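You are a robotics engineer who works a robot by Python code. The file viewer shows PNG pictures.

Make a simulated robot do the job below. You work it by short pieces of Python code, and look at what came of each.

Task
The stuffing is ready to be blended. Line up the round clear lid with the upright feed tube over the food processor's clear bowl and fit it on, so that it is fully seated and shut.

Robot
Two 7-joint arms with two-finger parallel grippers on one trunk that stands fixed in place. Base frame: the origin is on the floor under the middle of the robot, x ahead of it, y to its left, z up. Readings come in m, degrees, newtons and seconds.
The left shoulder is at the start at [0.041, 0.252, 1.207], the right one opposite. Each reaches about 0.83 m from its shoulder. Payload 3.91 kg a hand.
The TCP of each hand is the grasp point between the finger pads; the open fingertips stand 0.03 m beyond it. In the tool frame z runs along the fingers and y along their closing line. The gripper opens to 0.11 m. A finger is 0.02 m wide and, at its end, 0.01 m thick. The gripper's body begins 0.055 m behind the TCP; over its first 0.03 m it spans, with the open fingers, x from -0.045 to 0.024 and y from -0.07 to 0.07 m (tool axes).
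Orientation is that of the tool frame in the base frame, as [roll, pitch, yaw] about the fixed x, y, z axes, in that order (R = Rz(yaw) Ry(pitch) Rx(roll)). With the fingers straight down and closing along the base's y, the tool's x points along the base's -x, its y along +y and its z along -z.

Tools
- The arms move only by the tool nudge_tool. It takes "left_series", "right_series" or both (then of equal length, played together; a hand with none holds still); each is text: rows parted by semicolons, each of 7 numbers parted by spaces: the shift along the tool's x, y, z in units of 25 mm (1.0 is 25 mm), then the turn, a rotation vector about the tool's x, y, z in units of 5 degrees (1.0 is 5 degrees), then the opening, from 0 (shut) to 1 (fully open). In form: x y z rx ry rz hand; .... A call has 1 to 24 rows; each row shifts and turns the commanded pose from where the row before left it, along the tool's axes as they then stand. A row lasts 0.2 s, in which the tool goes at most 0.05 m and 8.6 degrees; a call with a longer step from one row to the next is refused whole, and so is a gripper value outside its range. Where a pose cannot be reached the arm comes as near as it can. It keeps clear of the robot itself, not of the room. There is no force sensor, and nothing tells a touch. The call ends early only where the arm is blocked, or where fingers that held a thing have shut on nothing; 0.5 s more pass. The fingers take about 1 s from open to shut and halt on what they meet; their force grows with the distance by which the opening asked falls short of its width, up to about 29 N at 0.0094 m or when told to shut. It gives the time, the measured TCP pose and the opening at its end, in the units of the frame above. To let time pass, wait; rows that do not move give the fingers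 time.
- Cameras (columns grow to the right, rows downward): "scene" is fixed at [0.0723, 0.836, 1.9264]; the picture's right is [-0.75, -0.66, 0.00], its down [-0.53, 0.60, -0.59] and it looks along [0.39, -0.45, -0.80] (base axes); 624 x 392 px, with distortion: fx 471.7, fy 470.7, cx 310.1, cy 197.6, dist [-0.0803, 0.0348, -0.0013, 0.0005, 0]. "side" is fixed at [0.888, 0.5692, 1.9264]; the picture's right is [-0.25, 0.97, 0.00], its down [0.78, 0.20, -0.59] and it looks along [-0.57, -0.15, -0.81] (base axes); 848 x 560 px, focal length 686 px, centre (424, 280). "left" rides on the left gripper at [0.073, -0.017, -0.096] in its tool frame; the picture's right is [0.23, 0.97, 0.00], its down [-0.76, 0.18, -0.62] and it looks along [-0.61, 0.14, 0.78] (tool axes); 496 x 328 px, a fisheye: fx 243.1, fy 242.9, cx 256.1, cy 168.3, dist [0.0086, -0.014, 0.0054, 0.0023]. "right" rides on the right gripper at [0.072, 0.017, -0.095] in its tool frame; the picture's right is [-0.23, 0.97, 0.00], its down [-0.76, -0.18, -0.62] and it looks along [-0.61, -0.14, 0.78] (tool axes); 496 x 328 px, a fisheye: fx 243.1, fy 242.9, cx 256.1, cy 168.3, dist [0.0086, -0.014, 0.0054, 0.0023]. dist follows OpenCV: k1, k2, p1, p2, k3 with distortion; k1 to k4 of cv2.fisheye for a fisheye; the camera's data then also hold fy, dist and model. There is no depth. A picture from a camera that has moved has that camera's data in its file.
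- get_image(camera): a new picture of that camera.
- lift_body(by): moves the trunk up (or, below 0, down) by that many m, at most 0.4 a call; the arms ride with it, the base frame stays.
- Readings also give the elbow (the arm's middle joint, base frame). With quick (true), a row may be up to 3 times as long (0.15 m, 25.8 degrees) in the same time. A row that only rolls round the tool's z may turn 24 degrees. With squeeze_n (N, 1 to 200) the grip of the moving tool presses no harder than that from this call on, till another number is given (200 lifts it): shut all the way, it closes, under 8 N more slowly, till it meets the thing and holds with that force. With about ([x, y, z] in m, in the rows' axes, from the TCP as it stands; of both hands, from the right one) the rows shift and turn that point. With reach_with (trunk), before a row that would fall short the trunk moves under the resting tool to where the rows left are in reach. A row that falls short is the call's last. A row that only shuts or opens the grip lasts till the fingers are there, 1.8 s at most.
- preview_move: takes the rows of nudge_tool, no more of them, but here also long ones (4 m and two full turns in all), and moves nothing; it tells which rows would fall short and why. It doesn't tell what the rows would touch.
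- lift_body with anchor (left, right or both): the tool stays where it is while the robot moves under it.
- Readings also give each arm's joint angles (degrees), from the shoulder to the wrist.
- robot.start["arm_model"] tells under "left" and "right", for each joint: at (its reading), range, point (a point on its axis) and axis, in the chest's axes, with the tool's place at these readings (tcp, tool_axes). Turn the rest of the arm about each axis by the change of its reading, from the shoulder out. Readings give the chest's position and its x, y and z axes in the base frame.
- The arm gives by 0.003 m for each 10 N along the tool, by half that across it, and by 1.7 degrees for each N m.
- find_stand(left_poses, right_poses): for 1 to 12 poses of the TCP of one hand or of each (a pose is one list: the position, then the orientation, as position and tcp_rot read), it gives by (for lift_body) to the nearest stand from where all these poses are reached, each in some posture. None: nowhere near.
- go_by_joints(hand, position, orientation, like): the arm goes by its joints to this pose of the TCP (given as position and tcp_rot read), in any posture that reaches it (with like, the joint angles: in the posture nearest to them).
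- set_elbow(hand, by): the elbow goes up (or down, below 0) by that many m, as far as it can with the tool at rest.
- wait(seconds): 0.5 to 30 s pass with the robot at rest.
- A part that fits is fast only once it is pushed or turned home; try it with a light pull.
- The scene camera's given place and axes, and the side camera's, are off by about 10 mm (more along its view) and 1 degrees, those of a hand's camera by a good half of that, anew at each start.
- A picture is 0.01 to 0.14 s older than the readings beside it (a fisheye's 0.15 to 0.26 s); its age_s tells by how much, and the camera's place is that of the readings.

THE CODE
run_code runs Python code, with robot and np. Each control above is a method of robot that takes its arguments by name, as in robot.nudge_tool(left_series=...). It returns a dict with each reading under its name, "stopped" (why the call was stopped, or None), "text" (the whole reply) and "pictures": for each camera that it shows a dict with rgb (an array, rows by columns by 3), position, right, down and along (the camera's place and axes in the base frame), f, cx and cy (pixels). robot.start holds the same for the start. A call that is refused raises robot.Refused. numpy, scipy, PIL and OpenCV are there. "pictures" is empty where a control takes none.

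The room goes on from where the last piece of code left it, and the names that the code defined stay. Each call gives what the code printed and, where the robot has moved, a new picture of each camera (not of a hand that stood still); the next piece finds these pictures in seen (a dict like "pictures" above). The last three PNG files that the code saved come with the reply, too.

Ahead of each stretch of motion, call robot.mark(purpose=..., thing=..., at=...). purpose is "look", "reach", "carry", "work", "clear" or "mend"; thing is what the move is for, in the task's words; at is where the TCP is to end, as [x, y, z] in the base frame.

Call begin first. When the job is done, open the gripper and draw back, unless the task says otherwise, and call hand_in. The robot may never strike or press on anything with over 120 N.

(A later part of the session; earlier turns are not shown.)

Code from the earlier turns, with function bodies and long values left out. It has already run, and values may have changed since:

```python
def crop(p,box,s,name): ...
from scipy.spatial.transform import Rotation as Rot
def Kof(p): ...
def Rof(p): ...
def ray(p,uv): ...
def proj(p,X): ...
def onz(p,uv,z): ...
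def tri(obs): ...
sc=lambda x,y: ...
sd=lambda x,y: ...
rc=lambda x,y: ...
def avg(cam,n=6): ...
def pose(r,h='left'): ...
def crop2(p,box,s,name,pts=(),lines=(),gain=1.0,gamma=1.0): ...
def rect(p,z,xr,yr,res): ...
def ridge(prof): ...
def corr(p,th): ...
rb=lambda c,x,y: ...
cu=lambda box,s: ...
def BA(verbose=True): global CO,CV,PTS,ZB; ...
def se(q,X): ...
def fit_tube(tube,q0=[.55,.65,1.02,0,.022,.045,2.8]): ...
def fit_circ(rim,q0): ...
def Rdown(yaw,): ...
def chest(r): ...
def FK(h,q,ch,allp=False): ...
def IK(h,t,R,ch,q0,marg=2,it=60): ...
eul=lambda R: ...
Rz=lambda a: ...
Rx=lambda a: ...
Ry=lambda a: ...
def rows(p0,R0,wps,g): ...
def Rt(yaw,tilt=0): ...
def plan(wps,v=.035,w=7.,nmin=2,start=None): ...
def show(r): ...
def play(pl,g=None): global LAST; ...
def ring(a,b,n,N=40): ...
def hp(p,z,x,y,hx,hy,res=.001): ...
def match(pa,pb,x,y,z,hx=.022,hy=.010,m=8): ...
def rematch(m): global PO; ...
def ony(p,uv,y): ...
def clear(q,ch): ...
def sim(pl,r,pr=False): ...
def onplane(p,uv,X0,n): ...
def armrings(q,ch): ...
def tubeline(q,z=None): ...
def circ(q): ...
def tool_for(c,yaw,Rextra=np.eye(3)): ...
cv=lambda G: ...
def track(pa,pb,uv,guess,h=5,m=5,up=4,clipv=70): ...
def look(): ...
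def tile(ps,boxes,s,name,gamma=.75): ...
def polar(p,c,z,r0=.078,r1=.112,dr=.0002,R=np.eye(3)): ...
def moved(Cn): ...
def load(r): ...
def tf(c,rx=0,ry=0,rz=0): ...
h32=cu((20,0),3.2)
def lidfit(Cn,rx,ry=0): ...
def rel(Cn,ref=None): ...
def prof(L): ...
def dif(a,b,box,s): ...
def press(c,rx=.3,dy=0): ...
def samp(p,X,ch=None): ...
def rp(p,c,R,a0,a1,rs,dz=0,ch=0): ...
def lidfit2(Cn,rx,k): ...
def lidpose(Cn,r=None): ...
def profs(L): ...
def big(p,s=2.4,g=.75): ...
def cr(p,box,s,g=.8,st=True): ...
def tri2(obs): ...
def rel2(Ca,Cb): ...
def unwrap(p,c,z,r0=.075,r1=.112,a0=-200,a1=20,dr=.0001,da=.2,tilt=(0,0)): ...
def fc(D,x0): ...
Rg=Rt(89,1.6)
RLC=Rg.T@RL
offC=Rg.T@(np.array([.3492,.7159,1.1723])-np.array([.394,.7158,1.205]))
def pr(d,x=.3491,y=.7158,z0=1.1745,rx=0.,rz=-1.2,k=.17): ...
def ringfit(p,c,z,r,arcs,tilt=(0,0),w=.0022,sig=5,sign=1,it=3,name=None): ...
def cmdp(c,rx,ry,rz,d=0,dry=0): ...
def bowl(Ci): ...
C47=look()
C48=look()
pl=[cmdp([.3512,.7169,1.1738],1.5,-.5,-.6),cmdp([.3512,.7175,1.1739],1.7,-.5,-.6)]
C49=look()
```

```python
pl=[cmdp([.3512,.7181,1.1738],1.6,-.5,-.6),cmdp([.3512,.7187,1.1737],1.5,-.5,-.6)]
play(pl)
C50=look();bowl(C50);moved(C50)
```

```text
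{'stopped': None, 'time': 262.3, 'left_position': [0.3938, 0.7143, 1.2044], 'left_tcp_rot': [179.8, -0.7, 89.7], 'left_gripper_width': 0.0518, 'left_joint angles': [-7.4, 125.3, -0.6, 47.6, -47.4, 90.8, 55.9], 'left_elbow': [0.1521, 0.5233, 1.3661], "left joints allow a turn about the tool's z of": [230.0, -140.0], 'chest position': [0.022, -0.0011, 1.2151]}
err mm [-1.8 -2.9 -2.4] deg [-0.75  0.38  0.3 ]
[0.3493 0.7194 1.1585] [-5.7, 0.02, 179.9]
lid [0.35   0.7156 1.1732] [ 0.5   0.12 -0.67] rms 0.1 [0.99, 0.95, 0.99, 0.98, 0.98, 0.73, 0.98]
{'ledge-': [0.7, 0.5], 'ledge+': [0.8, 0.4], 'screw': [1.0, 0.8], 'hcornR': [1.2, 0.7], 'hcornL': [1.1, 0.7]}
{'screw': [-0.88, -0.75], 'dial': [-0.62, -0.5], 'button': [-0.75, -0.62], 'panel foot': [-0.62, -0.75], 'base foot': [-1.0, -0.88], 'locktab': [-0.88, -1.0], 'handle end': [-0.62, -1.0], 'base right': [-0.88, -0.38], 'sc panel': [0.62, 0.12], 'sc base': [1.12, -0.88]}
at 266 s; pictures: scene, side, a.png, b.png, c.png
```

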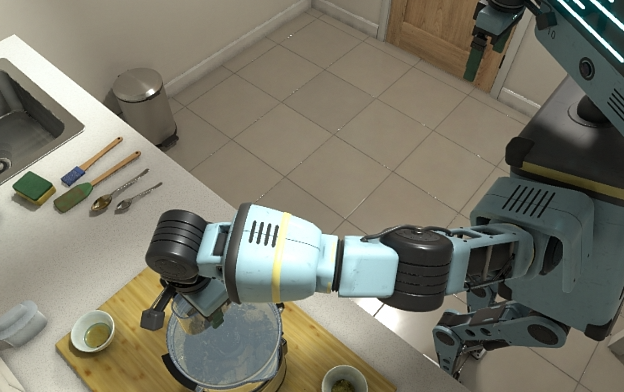

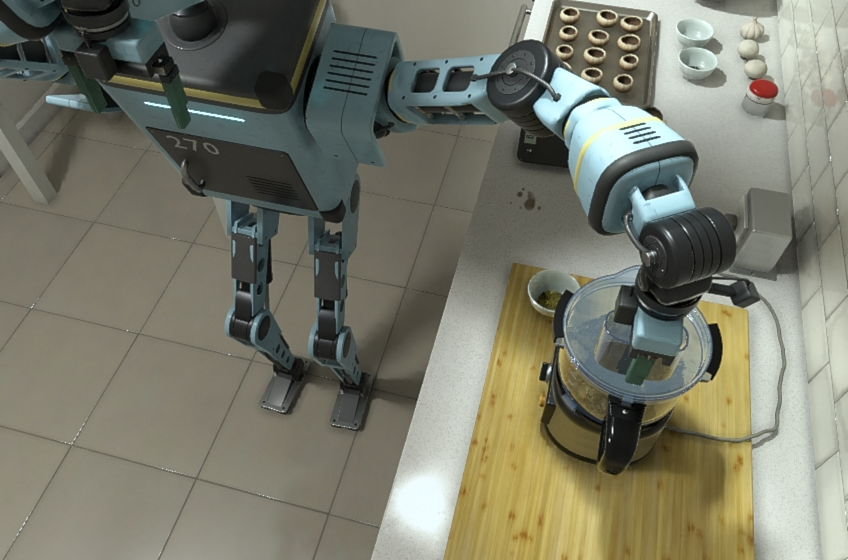

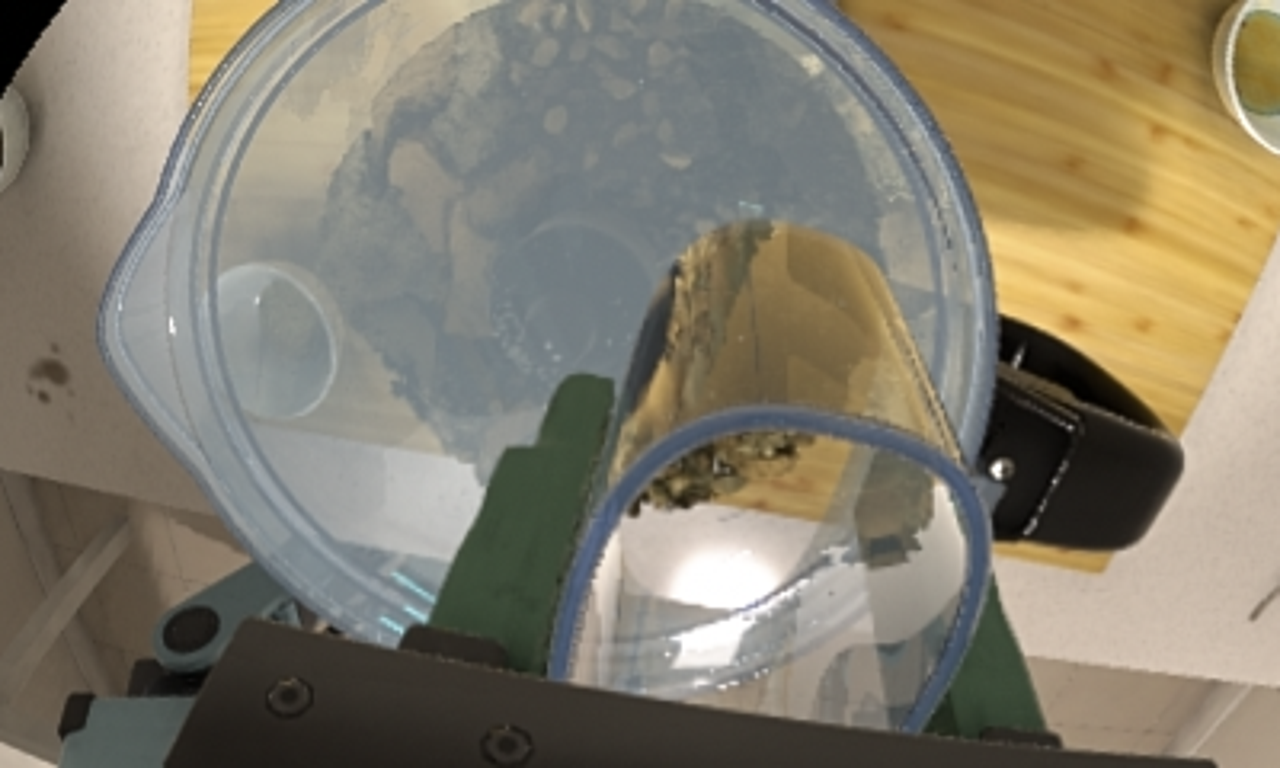

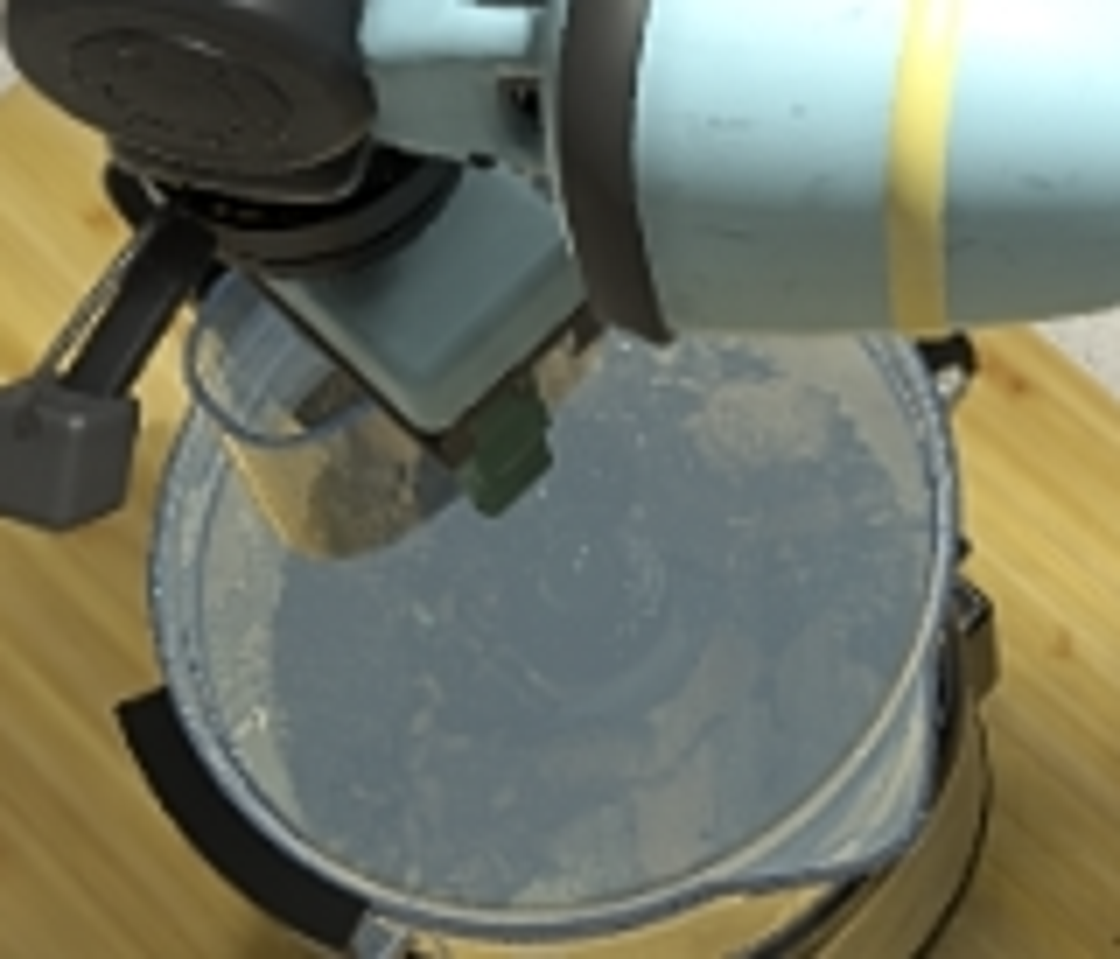

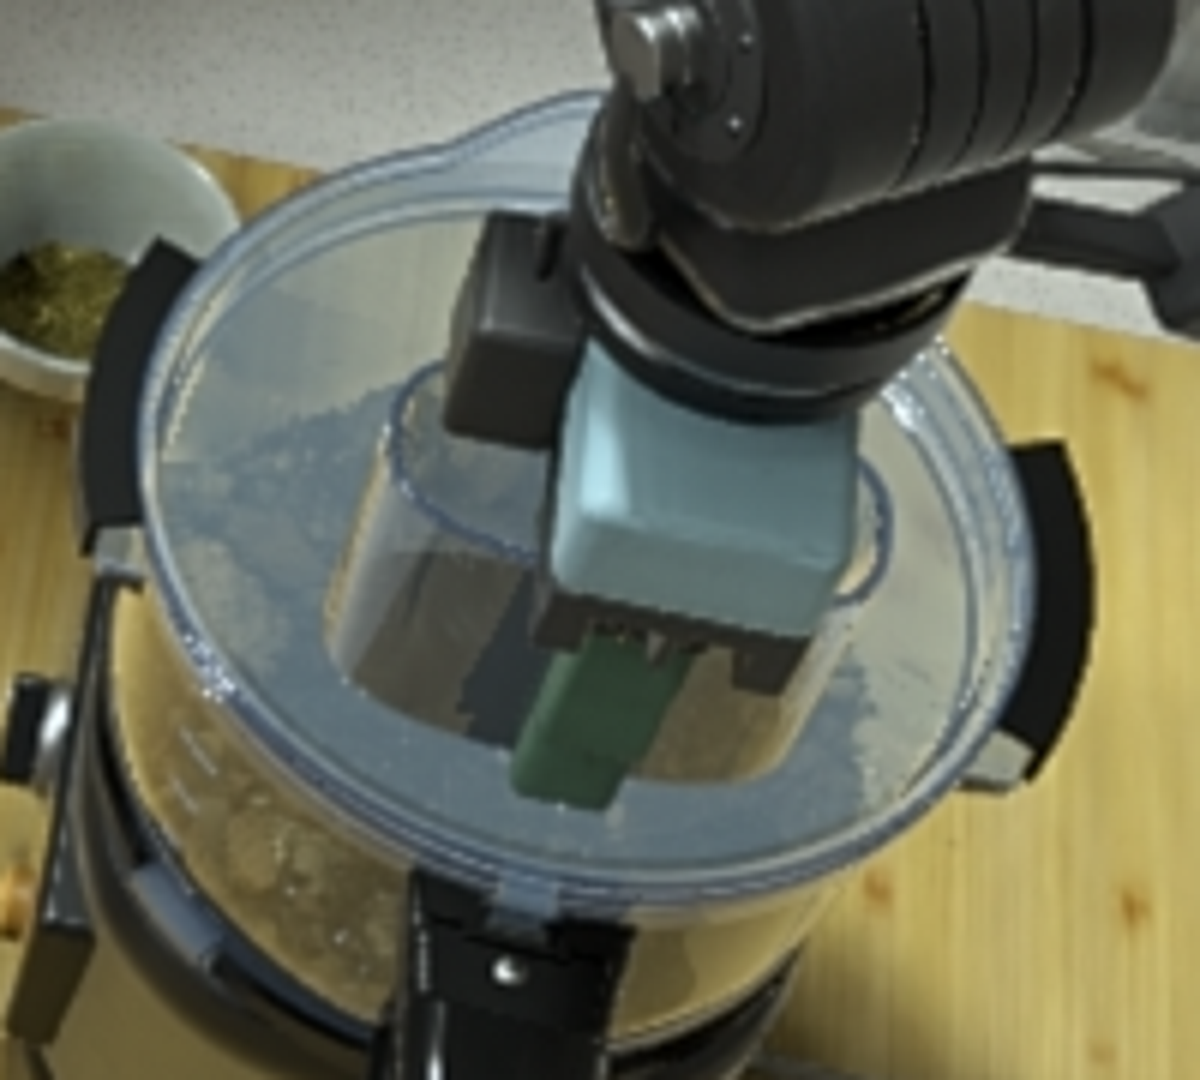

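```python
pl=[cmdp([.3512,.7186,1.1732],1.0,-.5,-.6),cmdp([.3513,.7184,1.1725],.4,-.6,-.6),cmdp([.3514,.7183,1.1717],-.1,-.7,-.6),cmdp([.3515,.7182,1.1705],-.5,-.8,-.6)]
play(pl)
GUESS=np.array([.350,.7155,1.172])
C51=look();bowl(C51)
```

```text
{'stopped': None, 'time': 271.4, 'left_position': [0.394, 0.7155, 1.2053], 'left_tcp_rot': [179.9, -0.4, 89.5], 'left_gripper_width': 0.0518, 'left_joint angles': [-8.3, 125.2, -0.1, 46.4, -47.0, 91.3, 55.1], 'left_elbow': [0.1535, 0.525, 1.3667], "left joints allow a turn about the tool's z of": [230.0, -130.0], 'chest position': [0.0216, -0.0017, 1.2151]}
err mm [-1.8 -2.3  1.4] deg [0.95 0.78 0.1 ]
[0.3495 0.7205 1.1594] [-5.4, -0.08, 179.7]
lid [0.3503 0.7167 1.1733] [ 0.15  0.14 -0.46] rms 0.08 [0.99, 0.94, 0.97, 0.98, 0.98, 0.73, 0.98]
{'ledge-': [1.1, 0.8], 'ledge+': [1.9, 0.7], 'screw': [2.5, 1.1], 'hcornR': [2.5, 1.0], 'hcornL': [2.6, 1.3]}
at 275 s; pictures: scene, side, a.png, b.png, c.png
```

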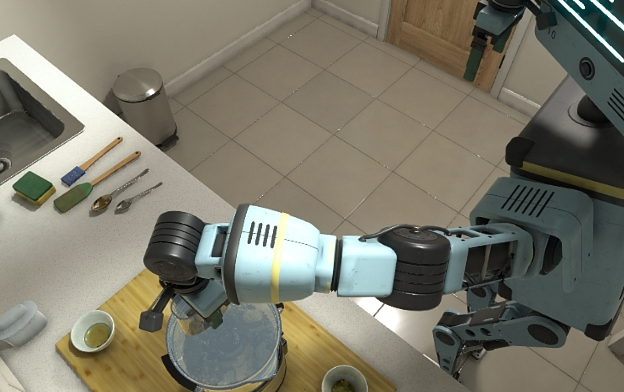

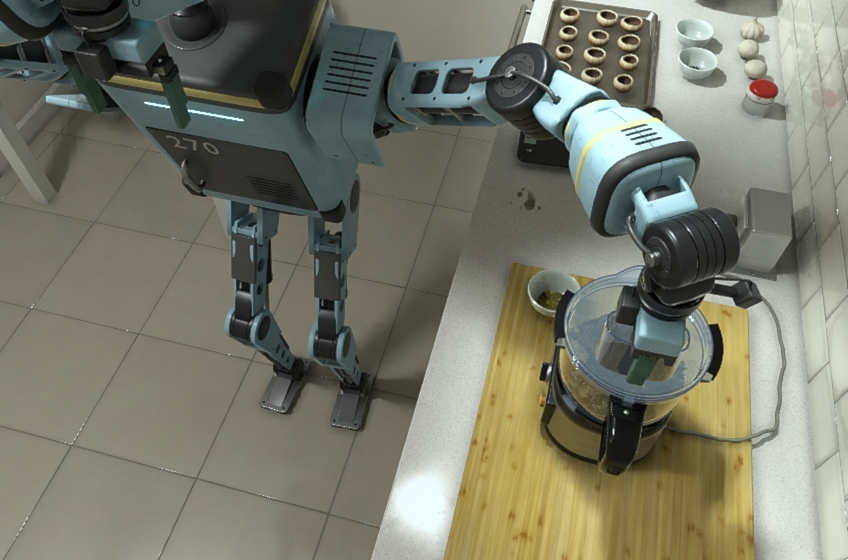

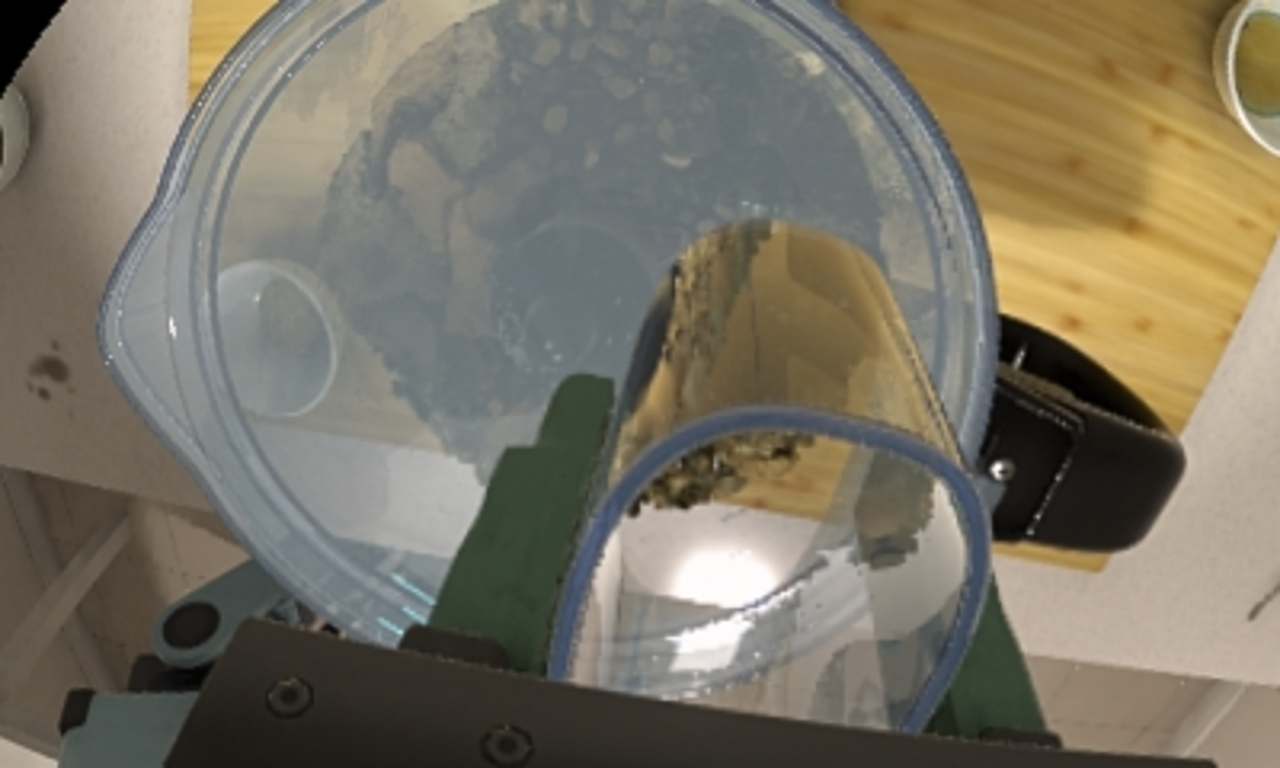

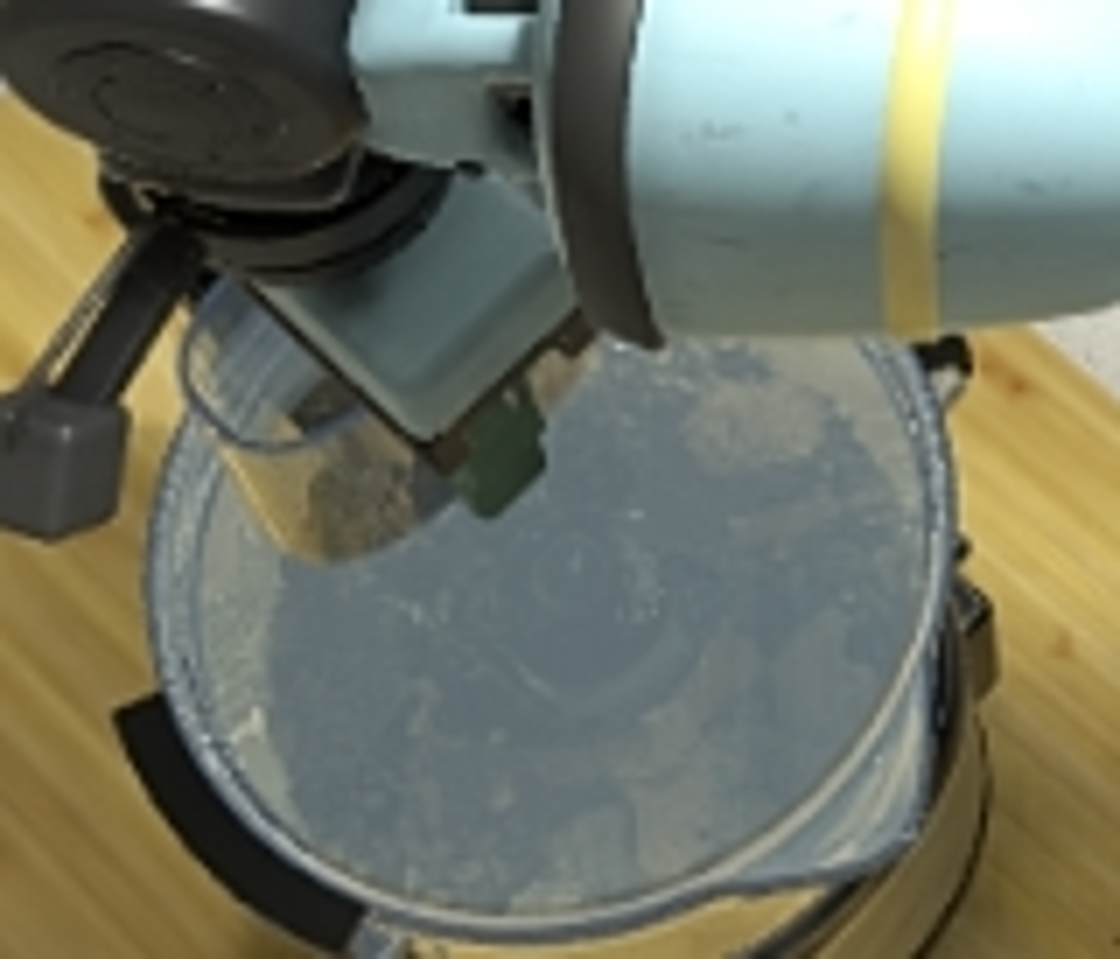

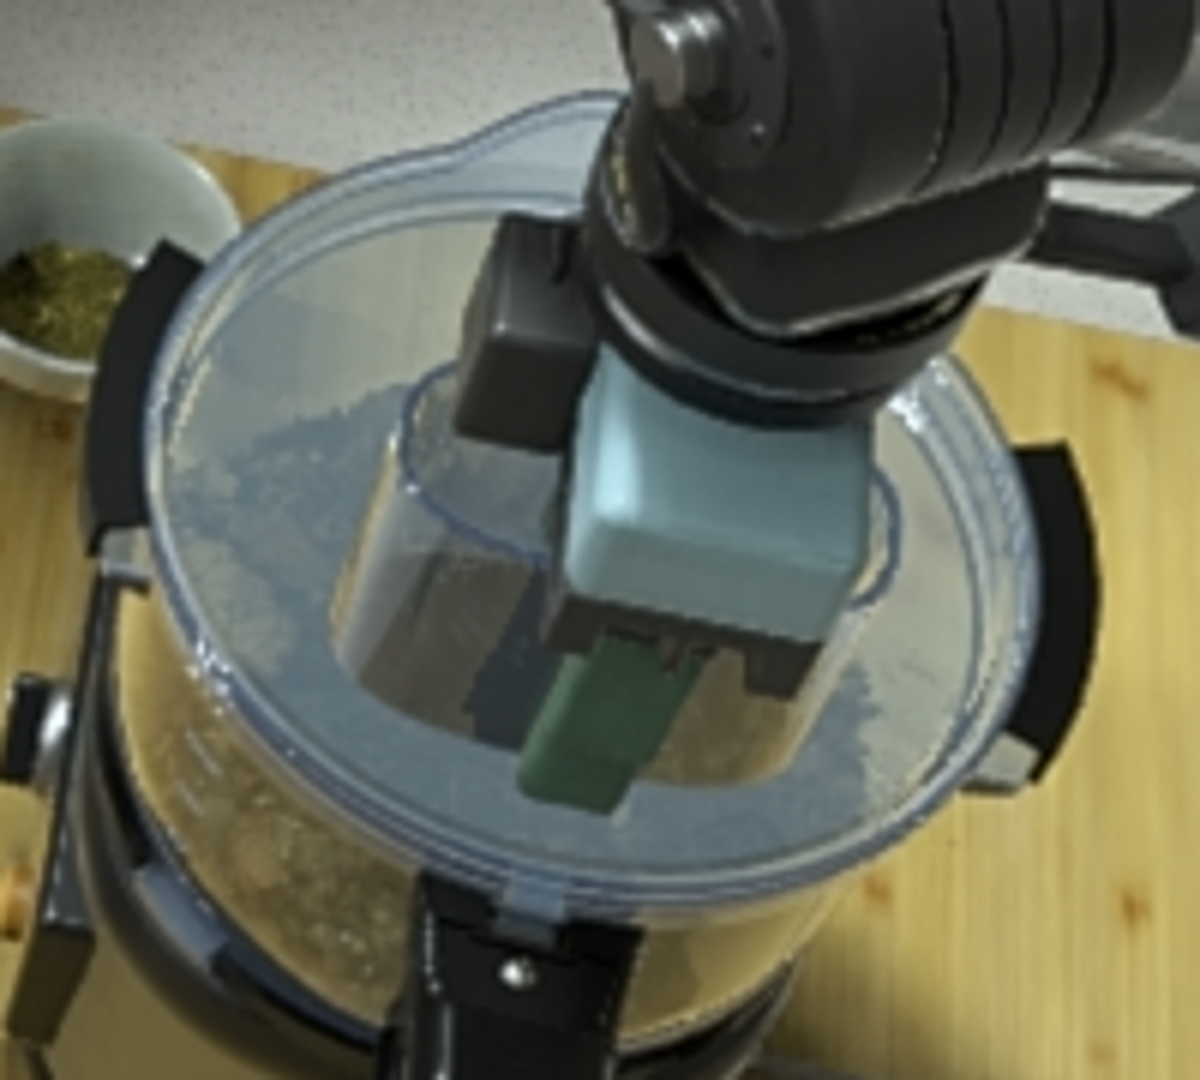

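```python
pl=[pr(d,x=.3510,y=.7160,z0=1.1722,rx=-.2,rz=-.6,k=.17) for d in (.003,.005,.0075,.010,.012,.014)]
play(pl)
GUESS=np.array([.350,.7152,1.171])
C52=look();bowl(C52)
```

```text
{'stopped': None, 'time': 280.9, 'left_position': [0.3941, 0.7154, 1.2031], 'left_tcp_rot': [179.6, -0.6, 89.2], 'left_gripper_width': 0.0523, 'left_joint angles': [-8.2, 124.9, -0.2, 47.0, -47.2, 90.6, 55.1], 'left_elbow': [0.1523, 0.5238, 1.3648], "left joints allow a turn about the tool's z of": [230.0, -140.0], 'chest position': [0.0204, -0.0013, 1.2139]}
err mm [-2.8 -3.7 12.1] deg [ 0.85  2.06 -0.18]
[0.3498 0.7208 1.157 ] [-5.6, 0.22, 179.4]
lid [0.3502 0.716  1.1713] [ 1.32  0.17 -0.4 ] rms 0.08 [0.99, 0.94, 0.99, 0.98, 0.98, 0.73, 0.97]
{'ledge-': [1.1, 1.1], 'ledge+': [1.7, 0.5], 'screw': [1.9, 1.0], 'hcornR': [1.8, 0.9], 'hcornL': [1.9, 1.0]}
at 285 s; pictures: scene, side, a.png, b.png, c.png
```

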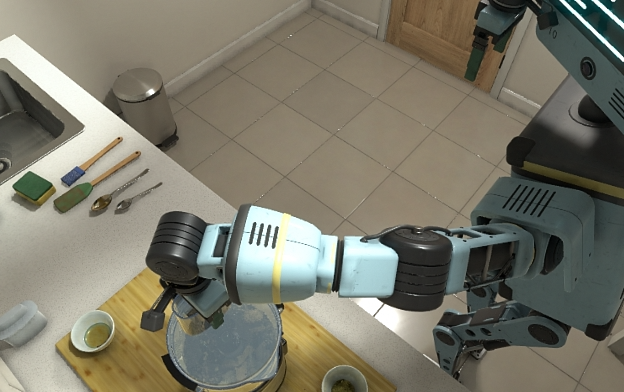

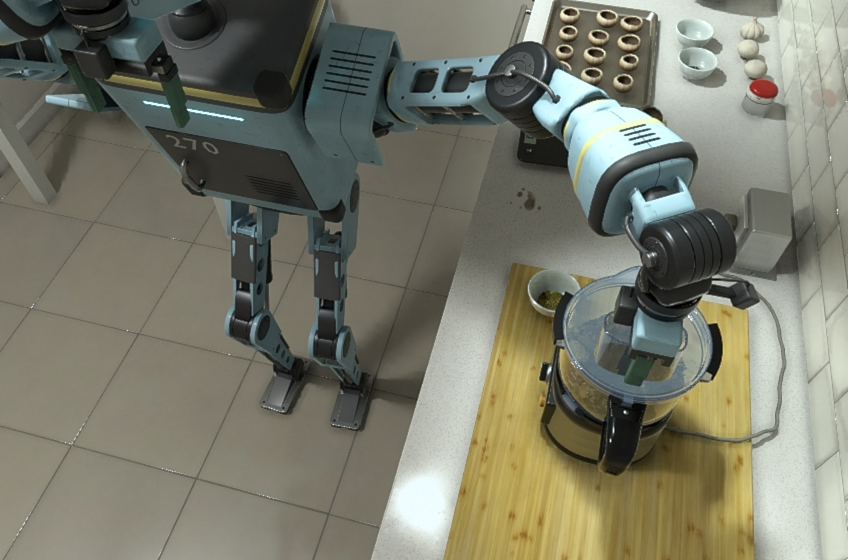

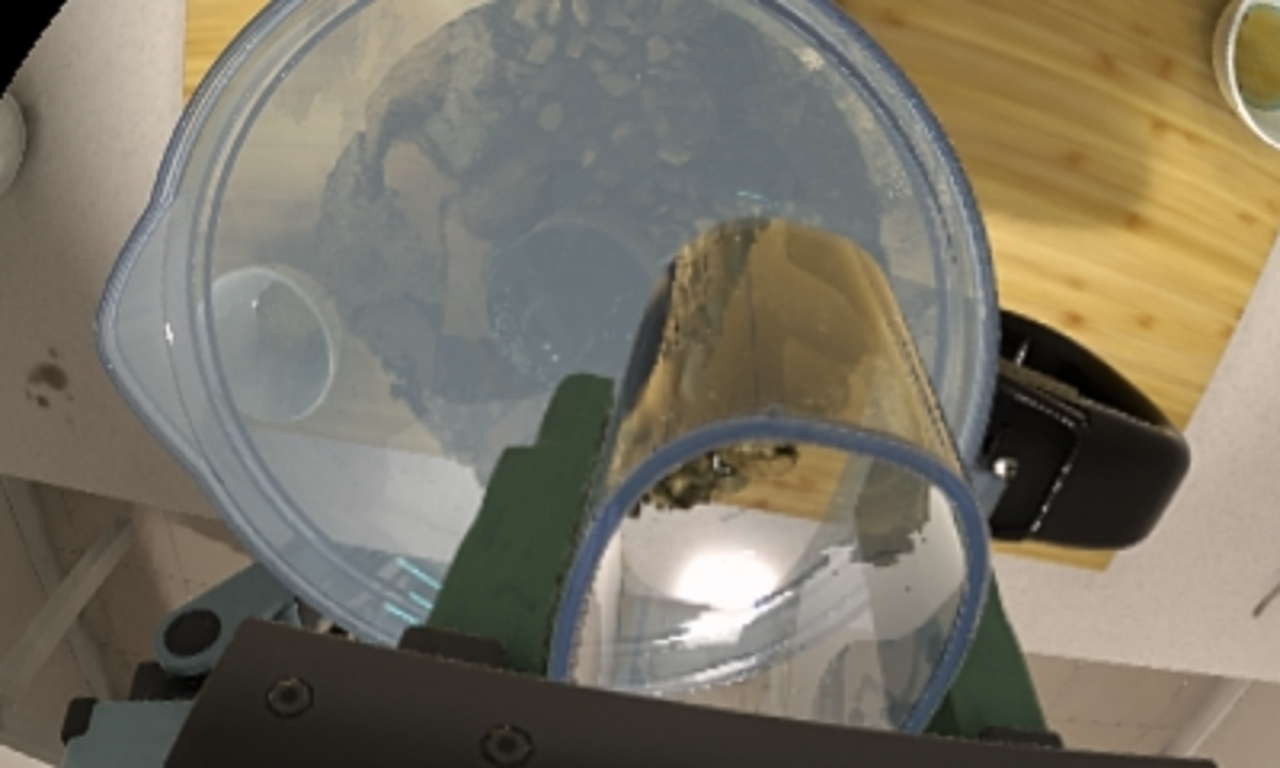

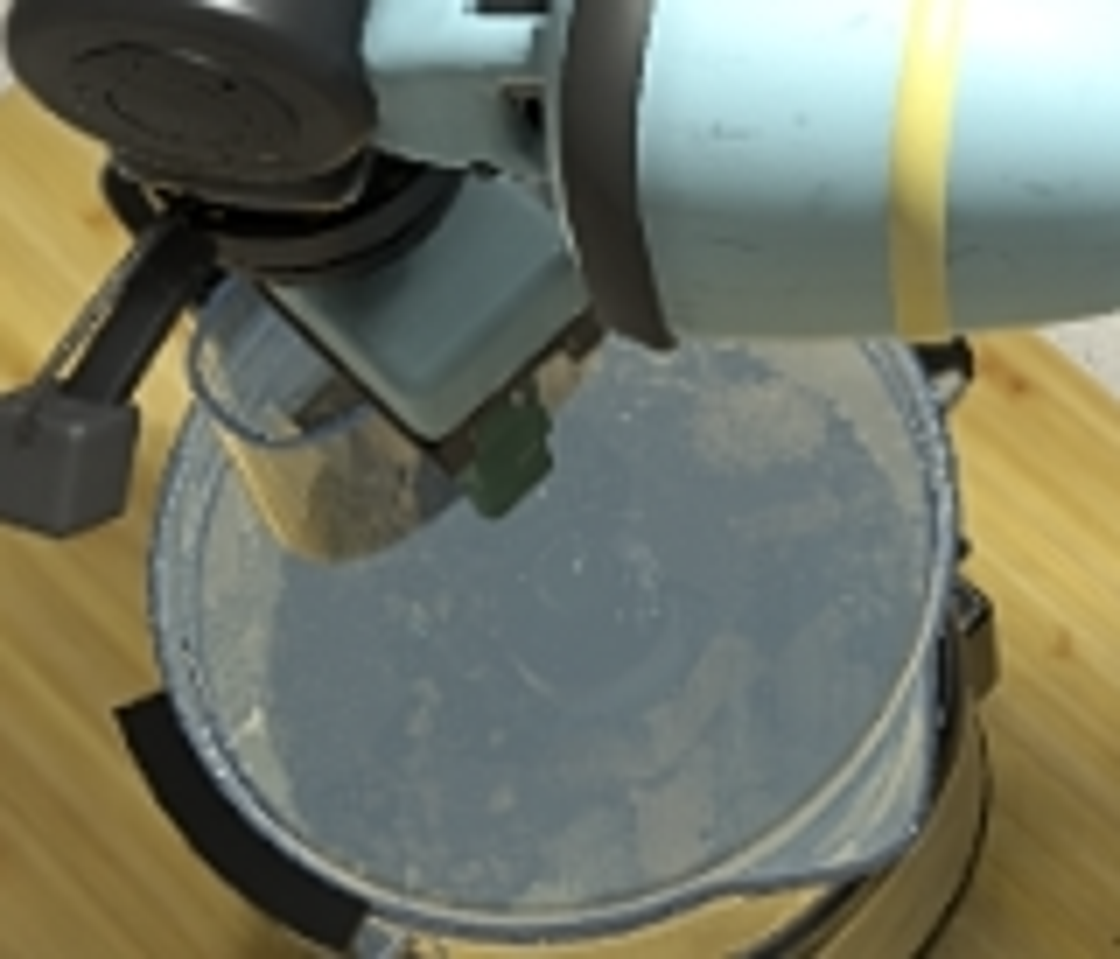

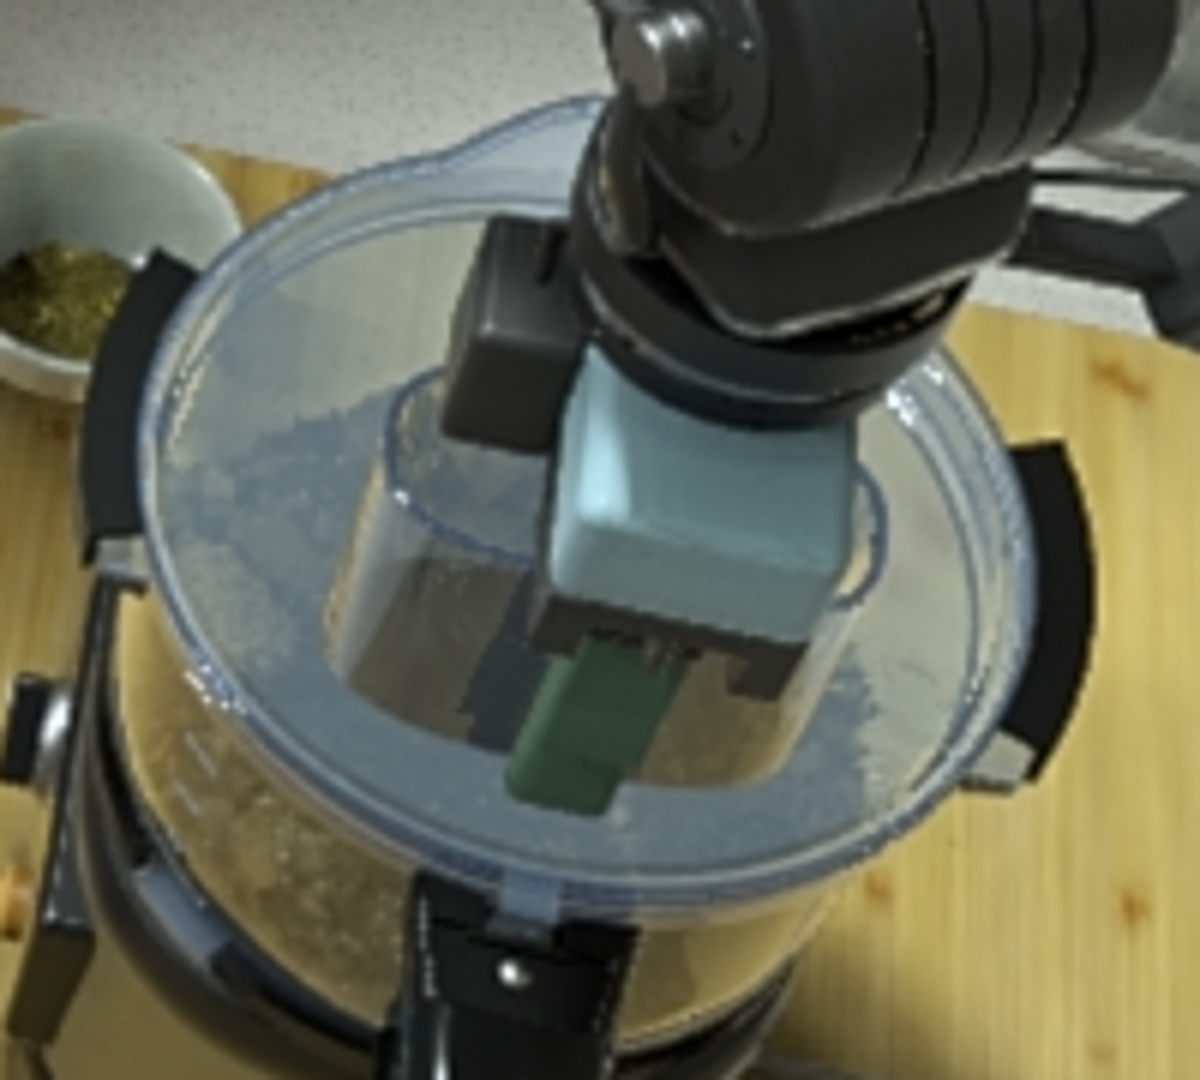

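```python
S_=Rot.from_rotvec(Rg.T@np.radians([.92,0,0])).as_matrix();RLC=S_@RLC;offC=S_@offC
p,R=cmdp([.3514,.7185,1.1716],2.7,-.3,-.4)
p2,R2=cmdp([.3514,.7196,1.1718],2.9,-.3,-.4)
play(plan([(p,R)],v=.003,nmin=5)+plan([(p2,R2)],nmin=2,start=(p,R)))
GUESS=np.array([.350,.716,1.172])
C53=look();bowl(C53)
```

```text
{'stopped': None, 'time': 290.6, 'left_position': [0.3938, 0.7156, 1.2034], 'left_tcp_rot': [179.6, -1.2, 89.7], 'left_gripper_width': 0.0518, 'left_joint angles': [-6.8, 125.2, -1.2, 48.5, -47.7, 90.0, 56.3], 'left_elbow': [0.1489, 0.5212, 1.3671], "left joints allow a turn about the tool's z of": [230.0, -140.0], 'chest position': [0.0218, -0.0013, 1.2135]}
err mm [-2.2 -1.8 -1.3] deg [-0.73 -0.    0.1 ]
[0.3495 0.7211 1.1573] [-6.2, 0.22, 179.89]
lid [0.35   0.7162 1.1715] [ 1.6  -0.07 -0.19] rms 0.1 [0.99, 0.94, 0.97, 0.99, 0.98, 0.7, 0.98]
{'ledge-': [1.2, 1.2], 'ledge+': [1.7, 0.4], 'screw': [2.1, 1.2], 'hcornR': [2.2, 1.0], 'hcornL': [2.1, 1.2]}
at 295 s; pictures: scene, side, a.png, b.png, c.png
```

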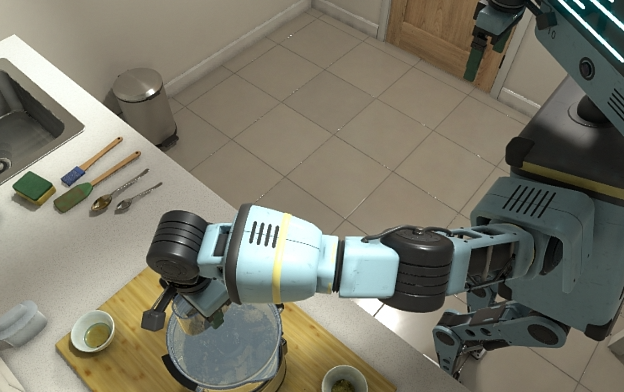

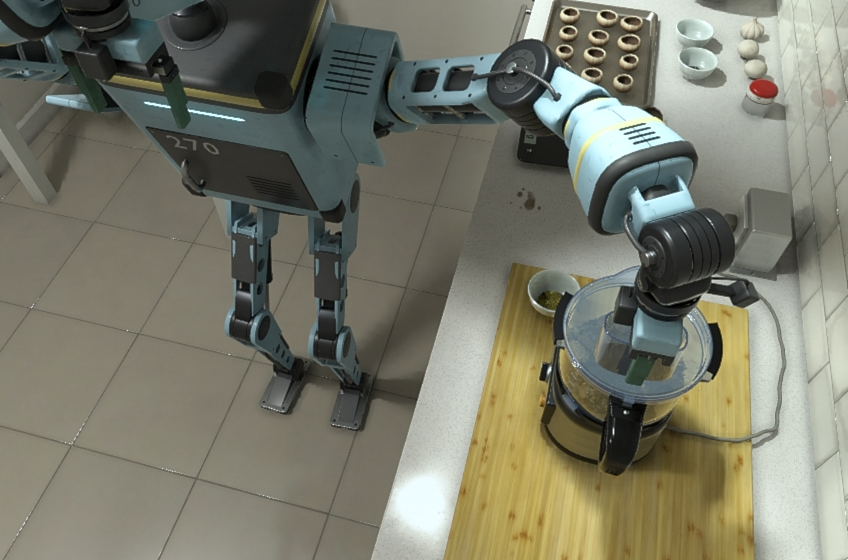

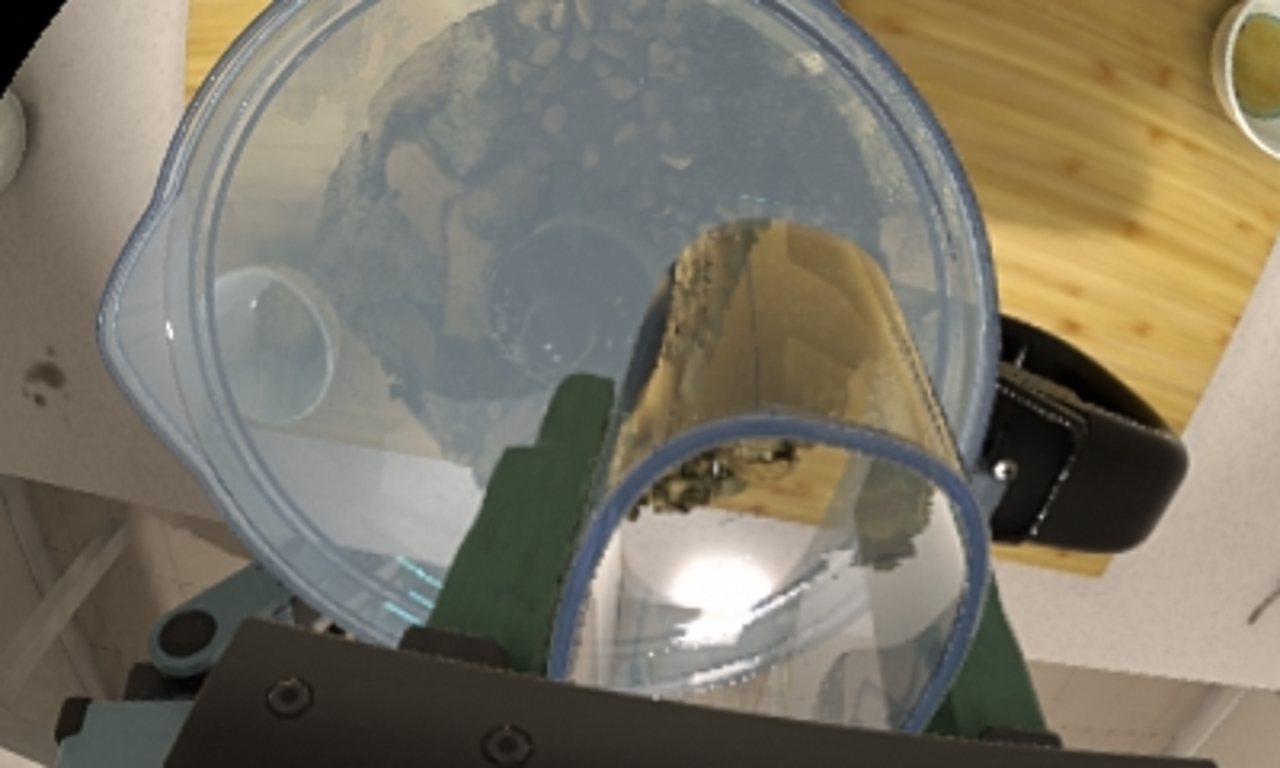

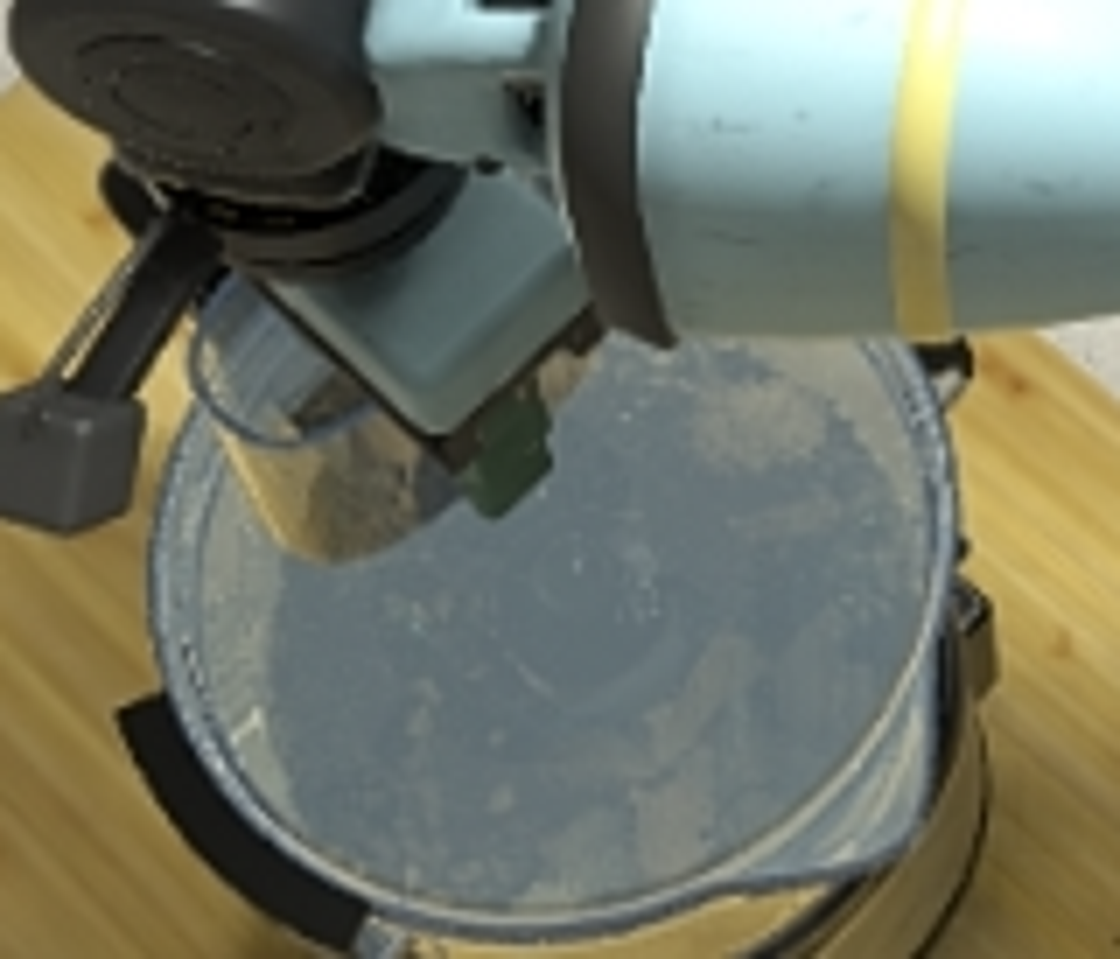

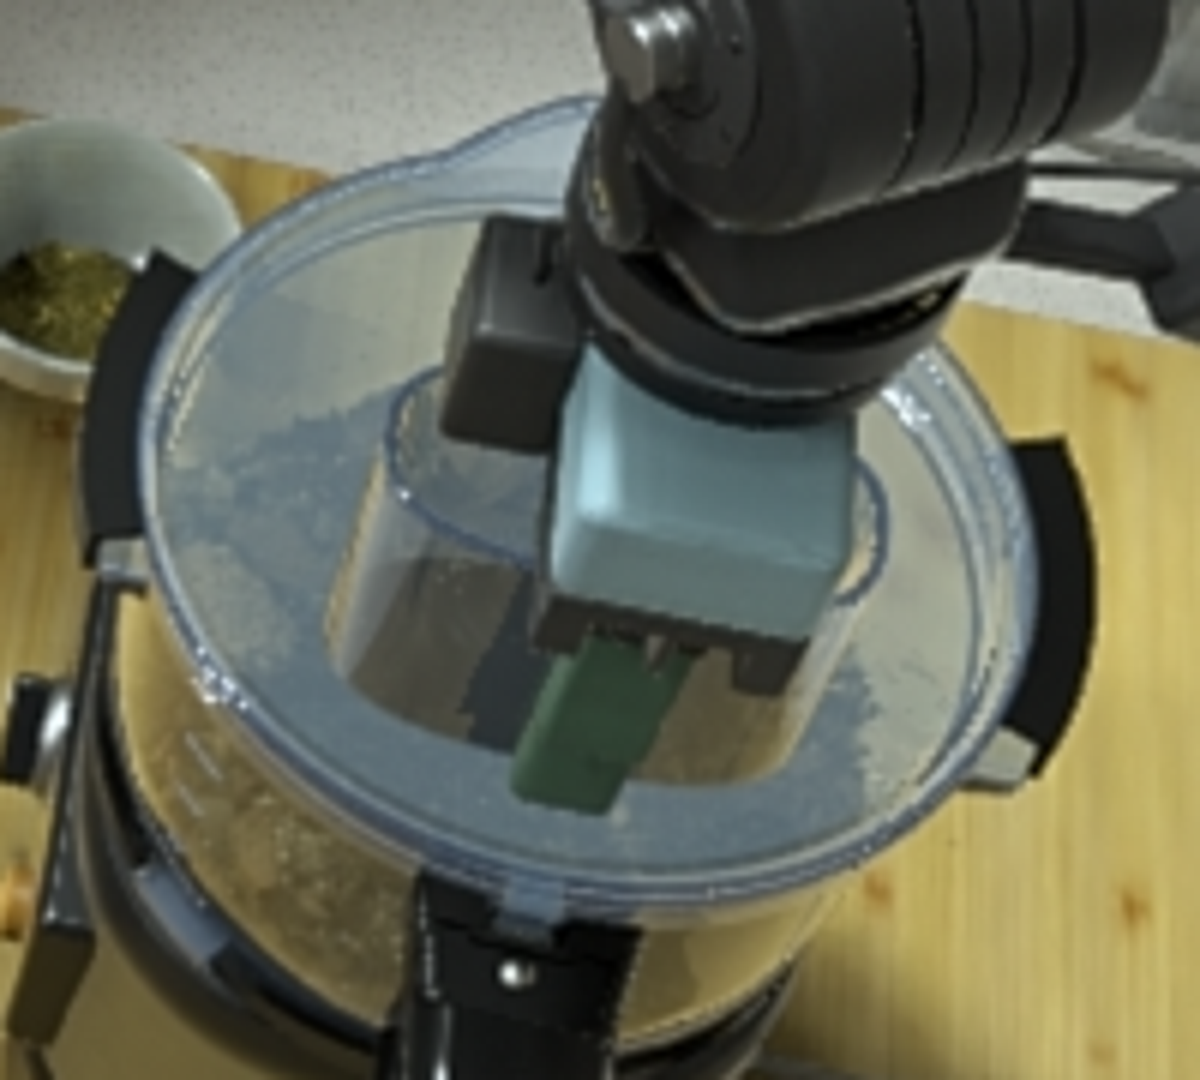

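```python
def rel3(Ca,Cb):
    o={}
    for n,u in{'screw':h32(1004,468),'hcorner':h32(1083,425),'stuff':h32(420,170),'stuff2':h32(550,118),'stuff3':h32(465,325),'tubefoot':h32(740,222),'tube':h32(770,418)}.items():
        o[n]=(track(Ca['left'],Cb['left'],u,u,h=7,m=6,up=10,clipv=255)[0]-u).round(2).tolist()
    print(o)
p2,R2=cmdp([.3514,.7209,1.1719],3.1,-.3,-.4)
play(plan([(p2,R2)],nmin=3))
C54=look();bowl(C54);moved(C54);rel3(C53,C52);rel3(C53,C54)
```

```text
{'stopped': None, 'time': 299.5, 'left_position': [0.3939, 0.7136, 1.2032], 'left_tcp_rot': [179.6, -0.9, 89.9], 'left_gripper_width': 0.0518, 'left_joint angles': [-6.9, 125.2, -1.1, 48.3, -47.5, 90.1, 56.4], 'left_elbow': [0.1513, 0.5226, 1.3672], "left joints allow a turn about the tool's z of": [230.0, -140.0], 'chest position': [0.0217, -0.0014, 1.2135]}
err mm [-2.1 -5.  -1.6] deg [-1.23 -0.    0.3 ]
[0.3496 0.7187 1.1571] [-5.9, 0.22, -179.9]
lid [0.35   0.7163 1.1715] [ 1.37 -0.05  0.05] rms 0.09 [0.99, 0.93, 0.97, 0.98, 0.98, 0.64, 0.97]
{'ledge-': [1.3, 1.4], 'ledge+': [2.1, 0.3], 'screw': [2.3, 1.2], 'hcornR': [2.4, 1.1], 'hcornL': [2.1, 1.3]}
{'screw': [0.38, -0.38], 'dial': [-0.5, -0.5], 'button': [-0.62, -0.38], 'panel foot': [-0.5, -0.62], 'base foot': [0.38, -0.12], 'locktab': [0.75, 0.25], 'handle end': [1.38, -0.25], 'base right': [-0.62, -0.12], 'sc panel': [0.5, 0.12], 'sc base': [1.12, -1.25]}
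{'screw': [0.1, -0.9], 'hcorner': [-0.3, -1.2], 'stuff': [-0.7, -0.1], 'stuff2': [-1.0, -0.8], 'stuff3': [-0.3, -0.2], 'tubefoot': [-0.3, -0.3], 'tube': [-0.2, 0.4]}
{'screw': [0.0, 0.1], 'hcorner': [0.6, 0.8], 'stuff': [0.1, -0.3], 'stuff2': [0.2, -0.3], 'stuff3': [-0.1, -0.1], 'tubefoot': [0.1, 0.2], 'tube': [0.1, 0.0]}
at 304 s; pictures: scene, side, a.png, b.png, c.png
```

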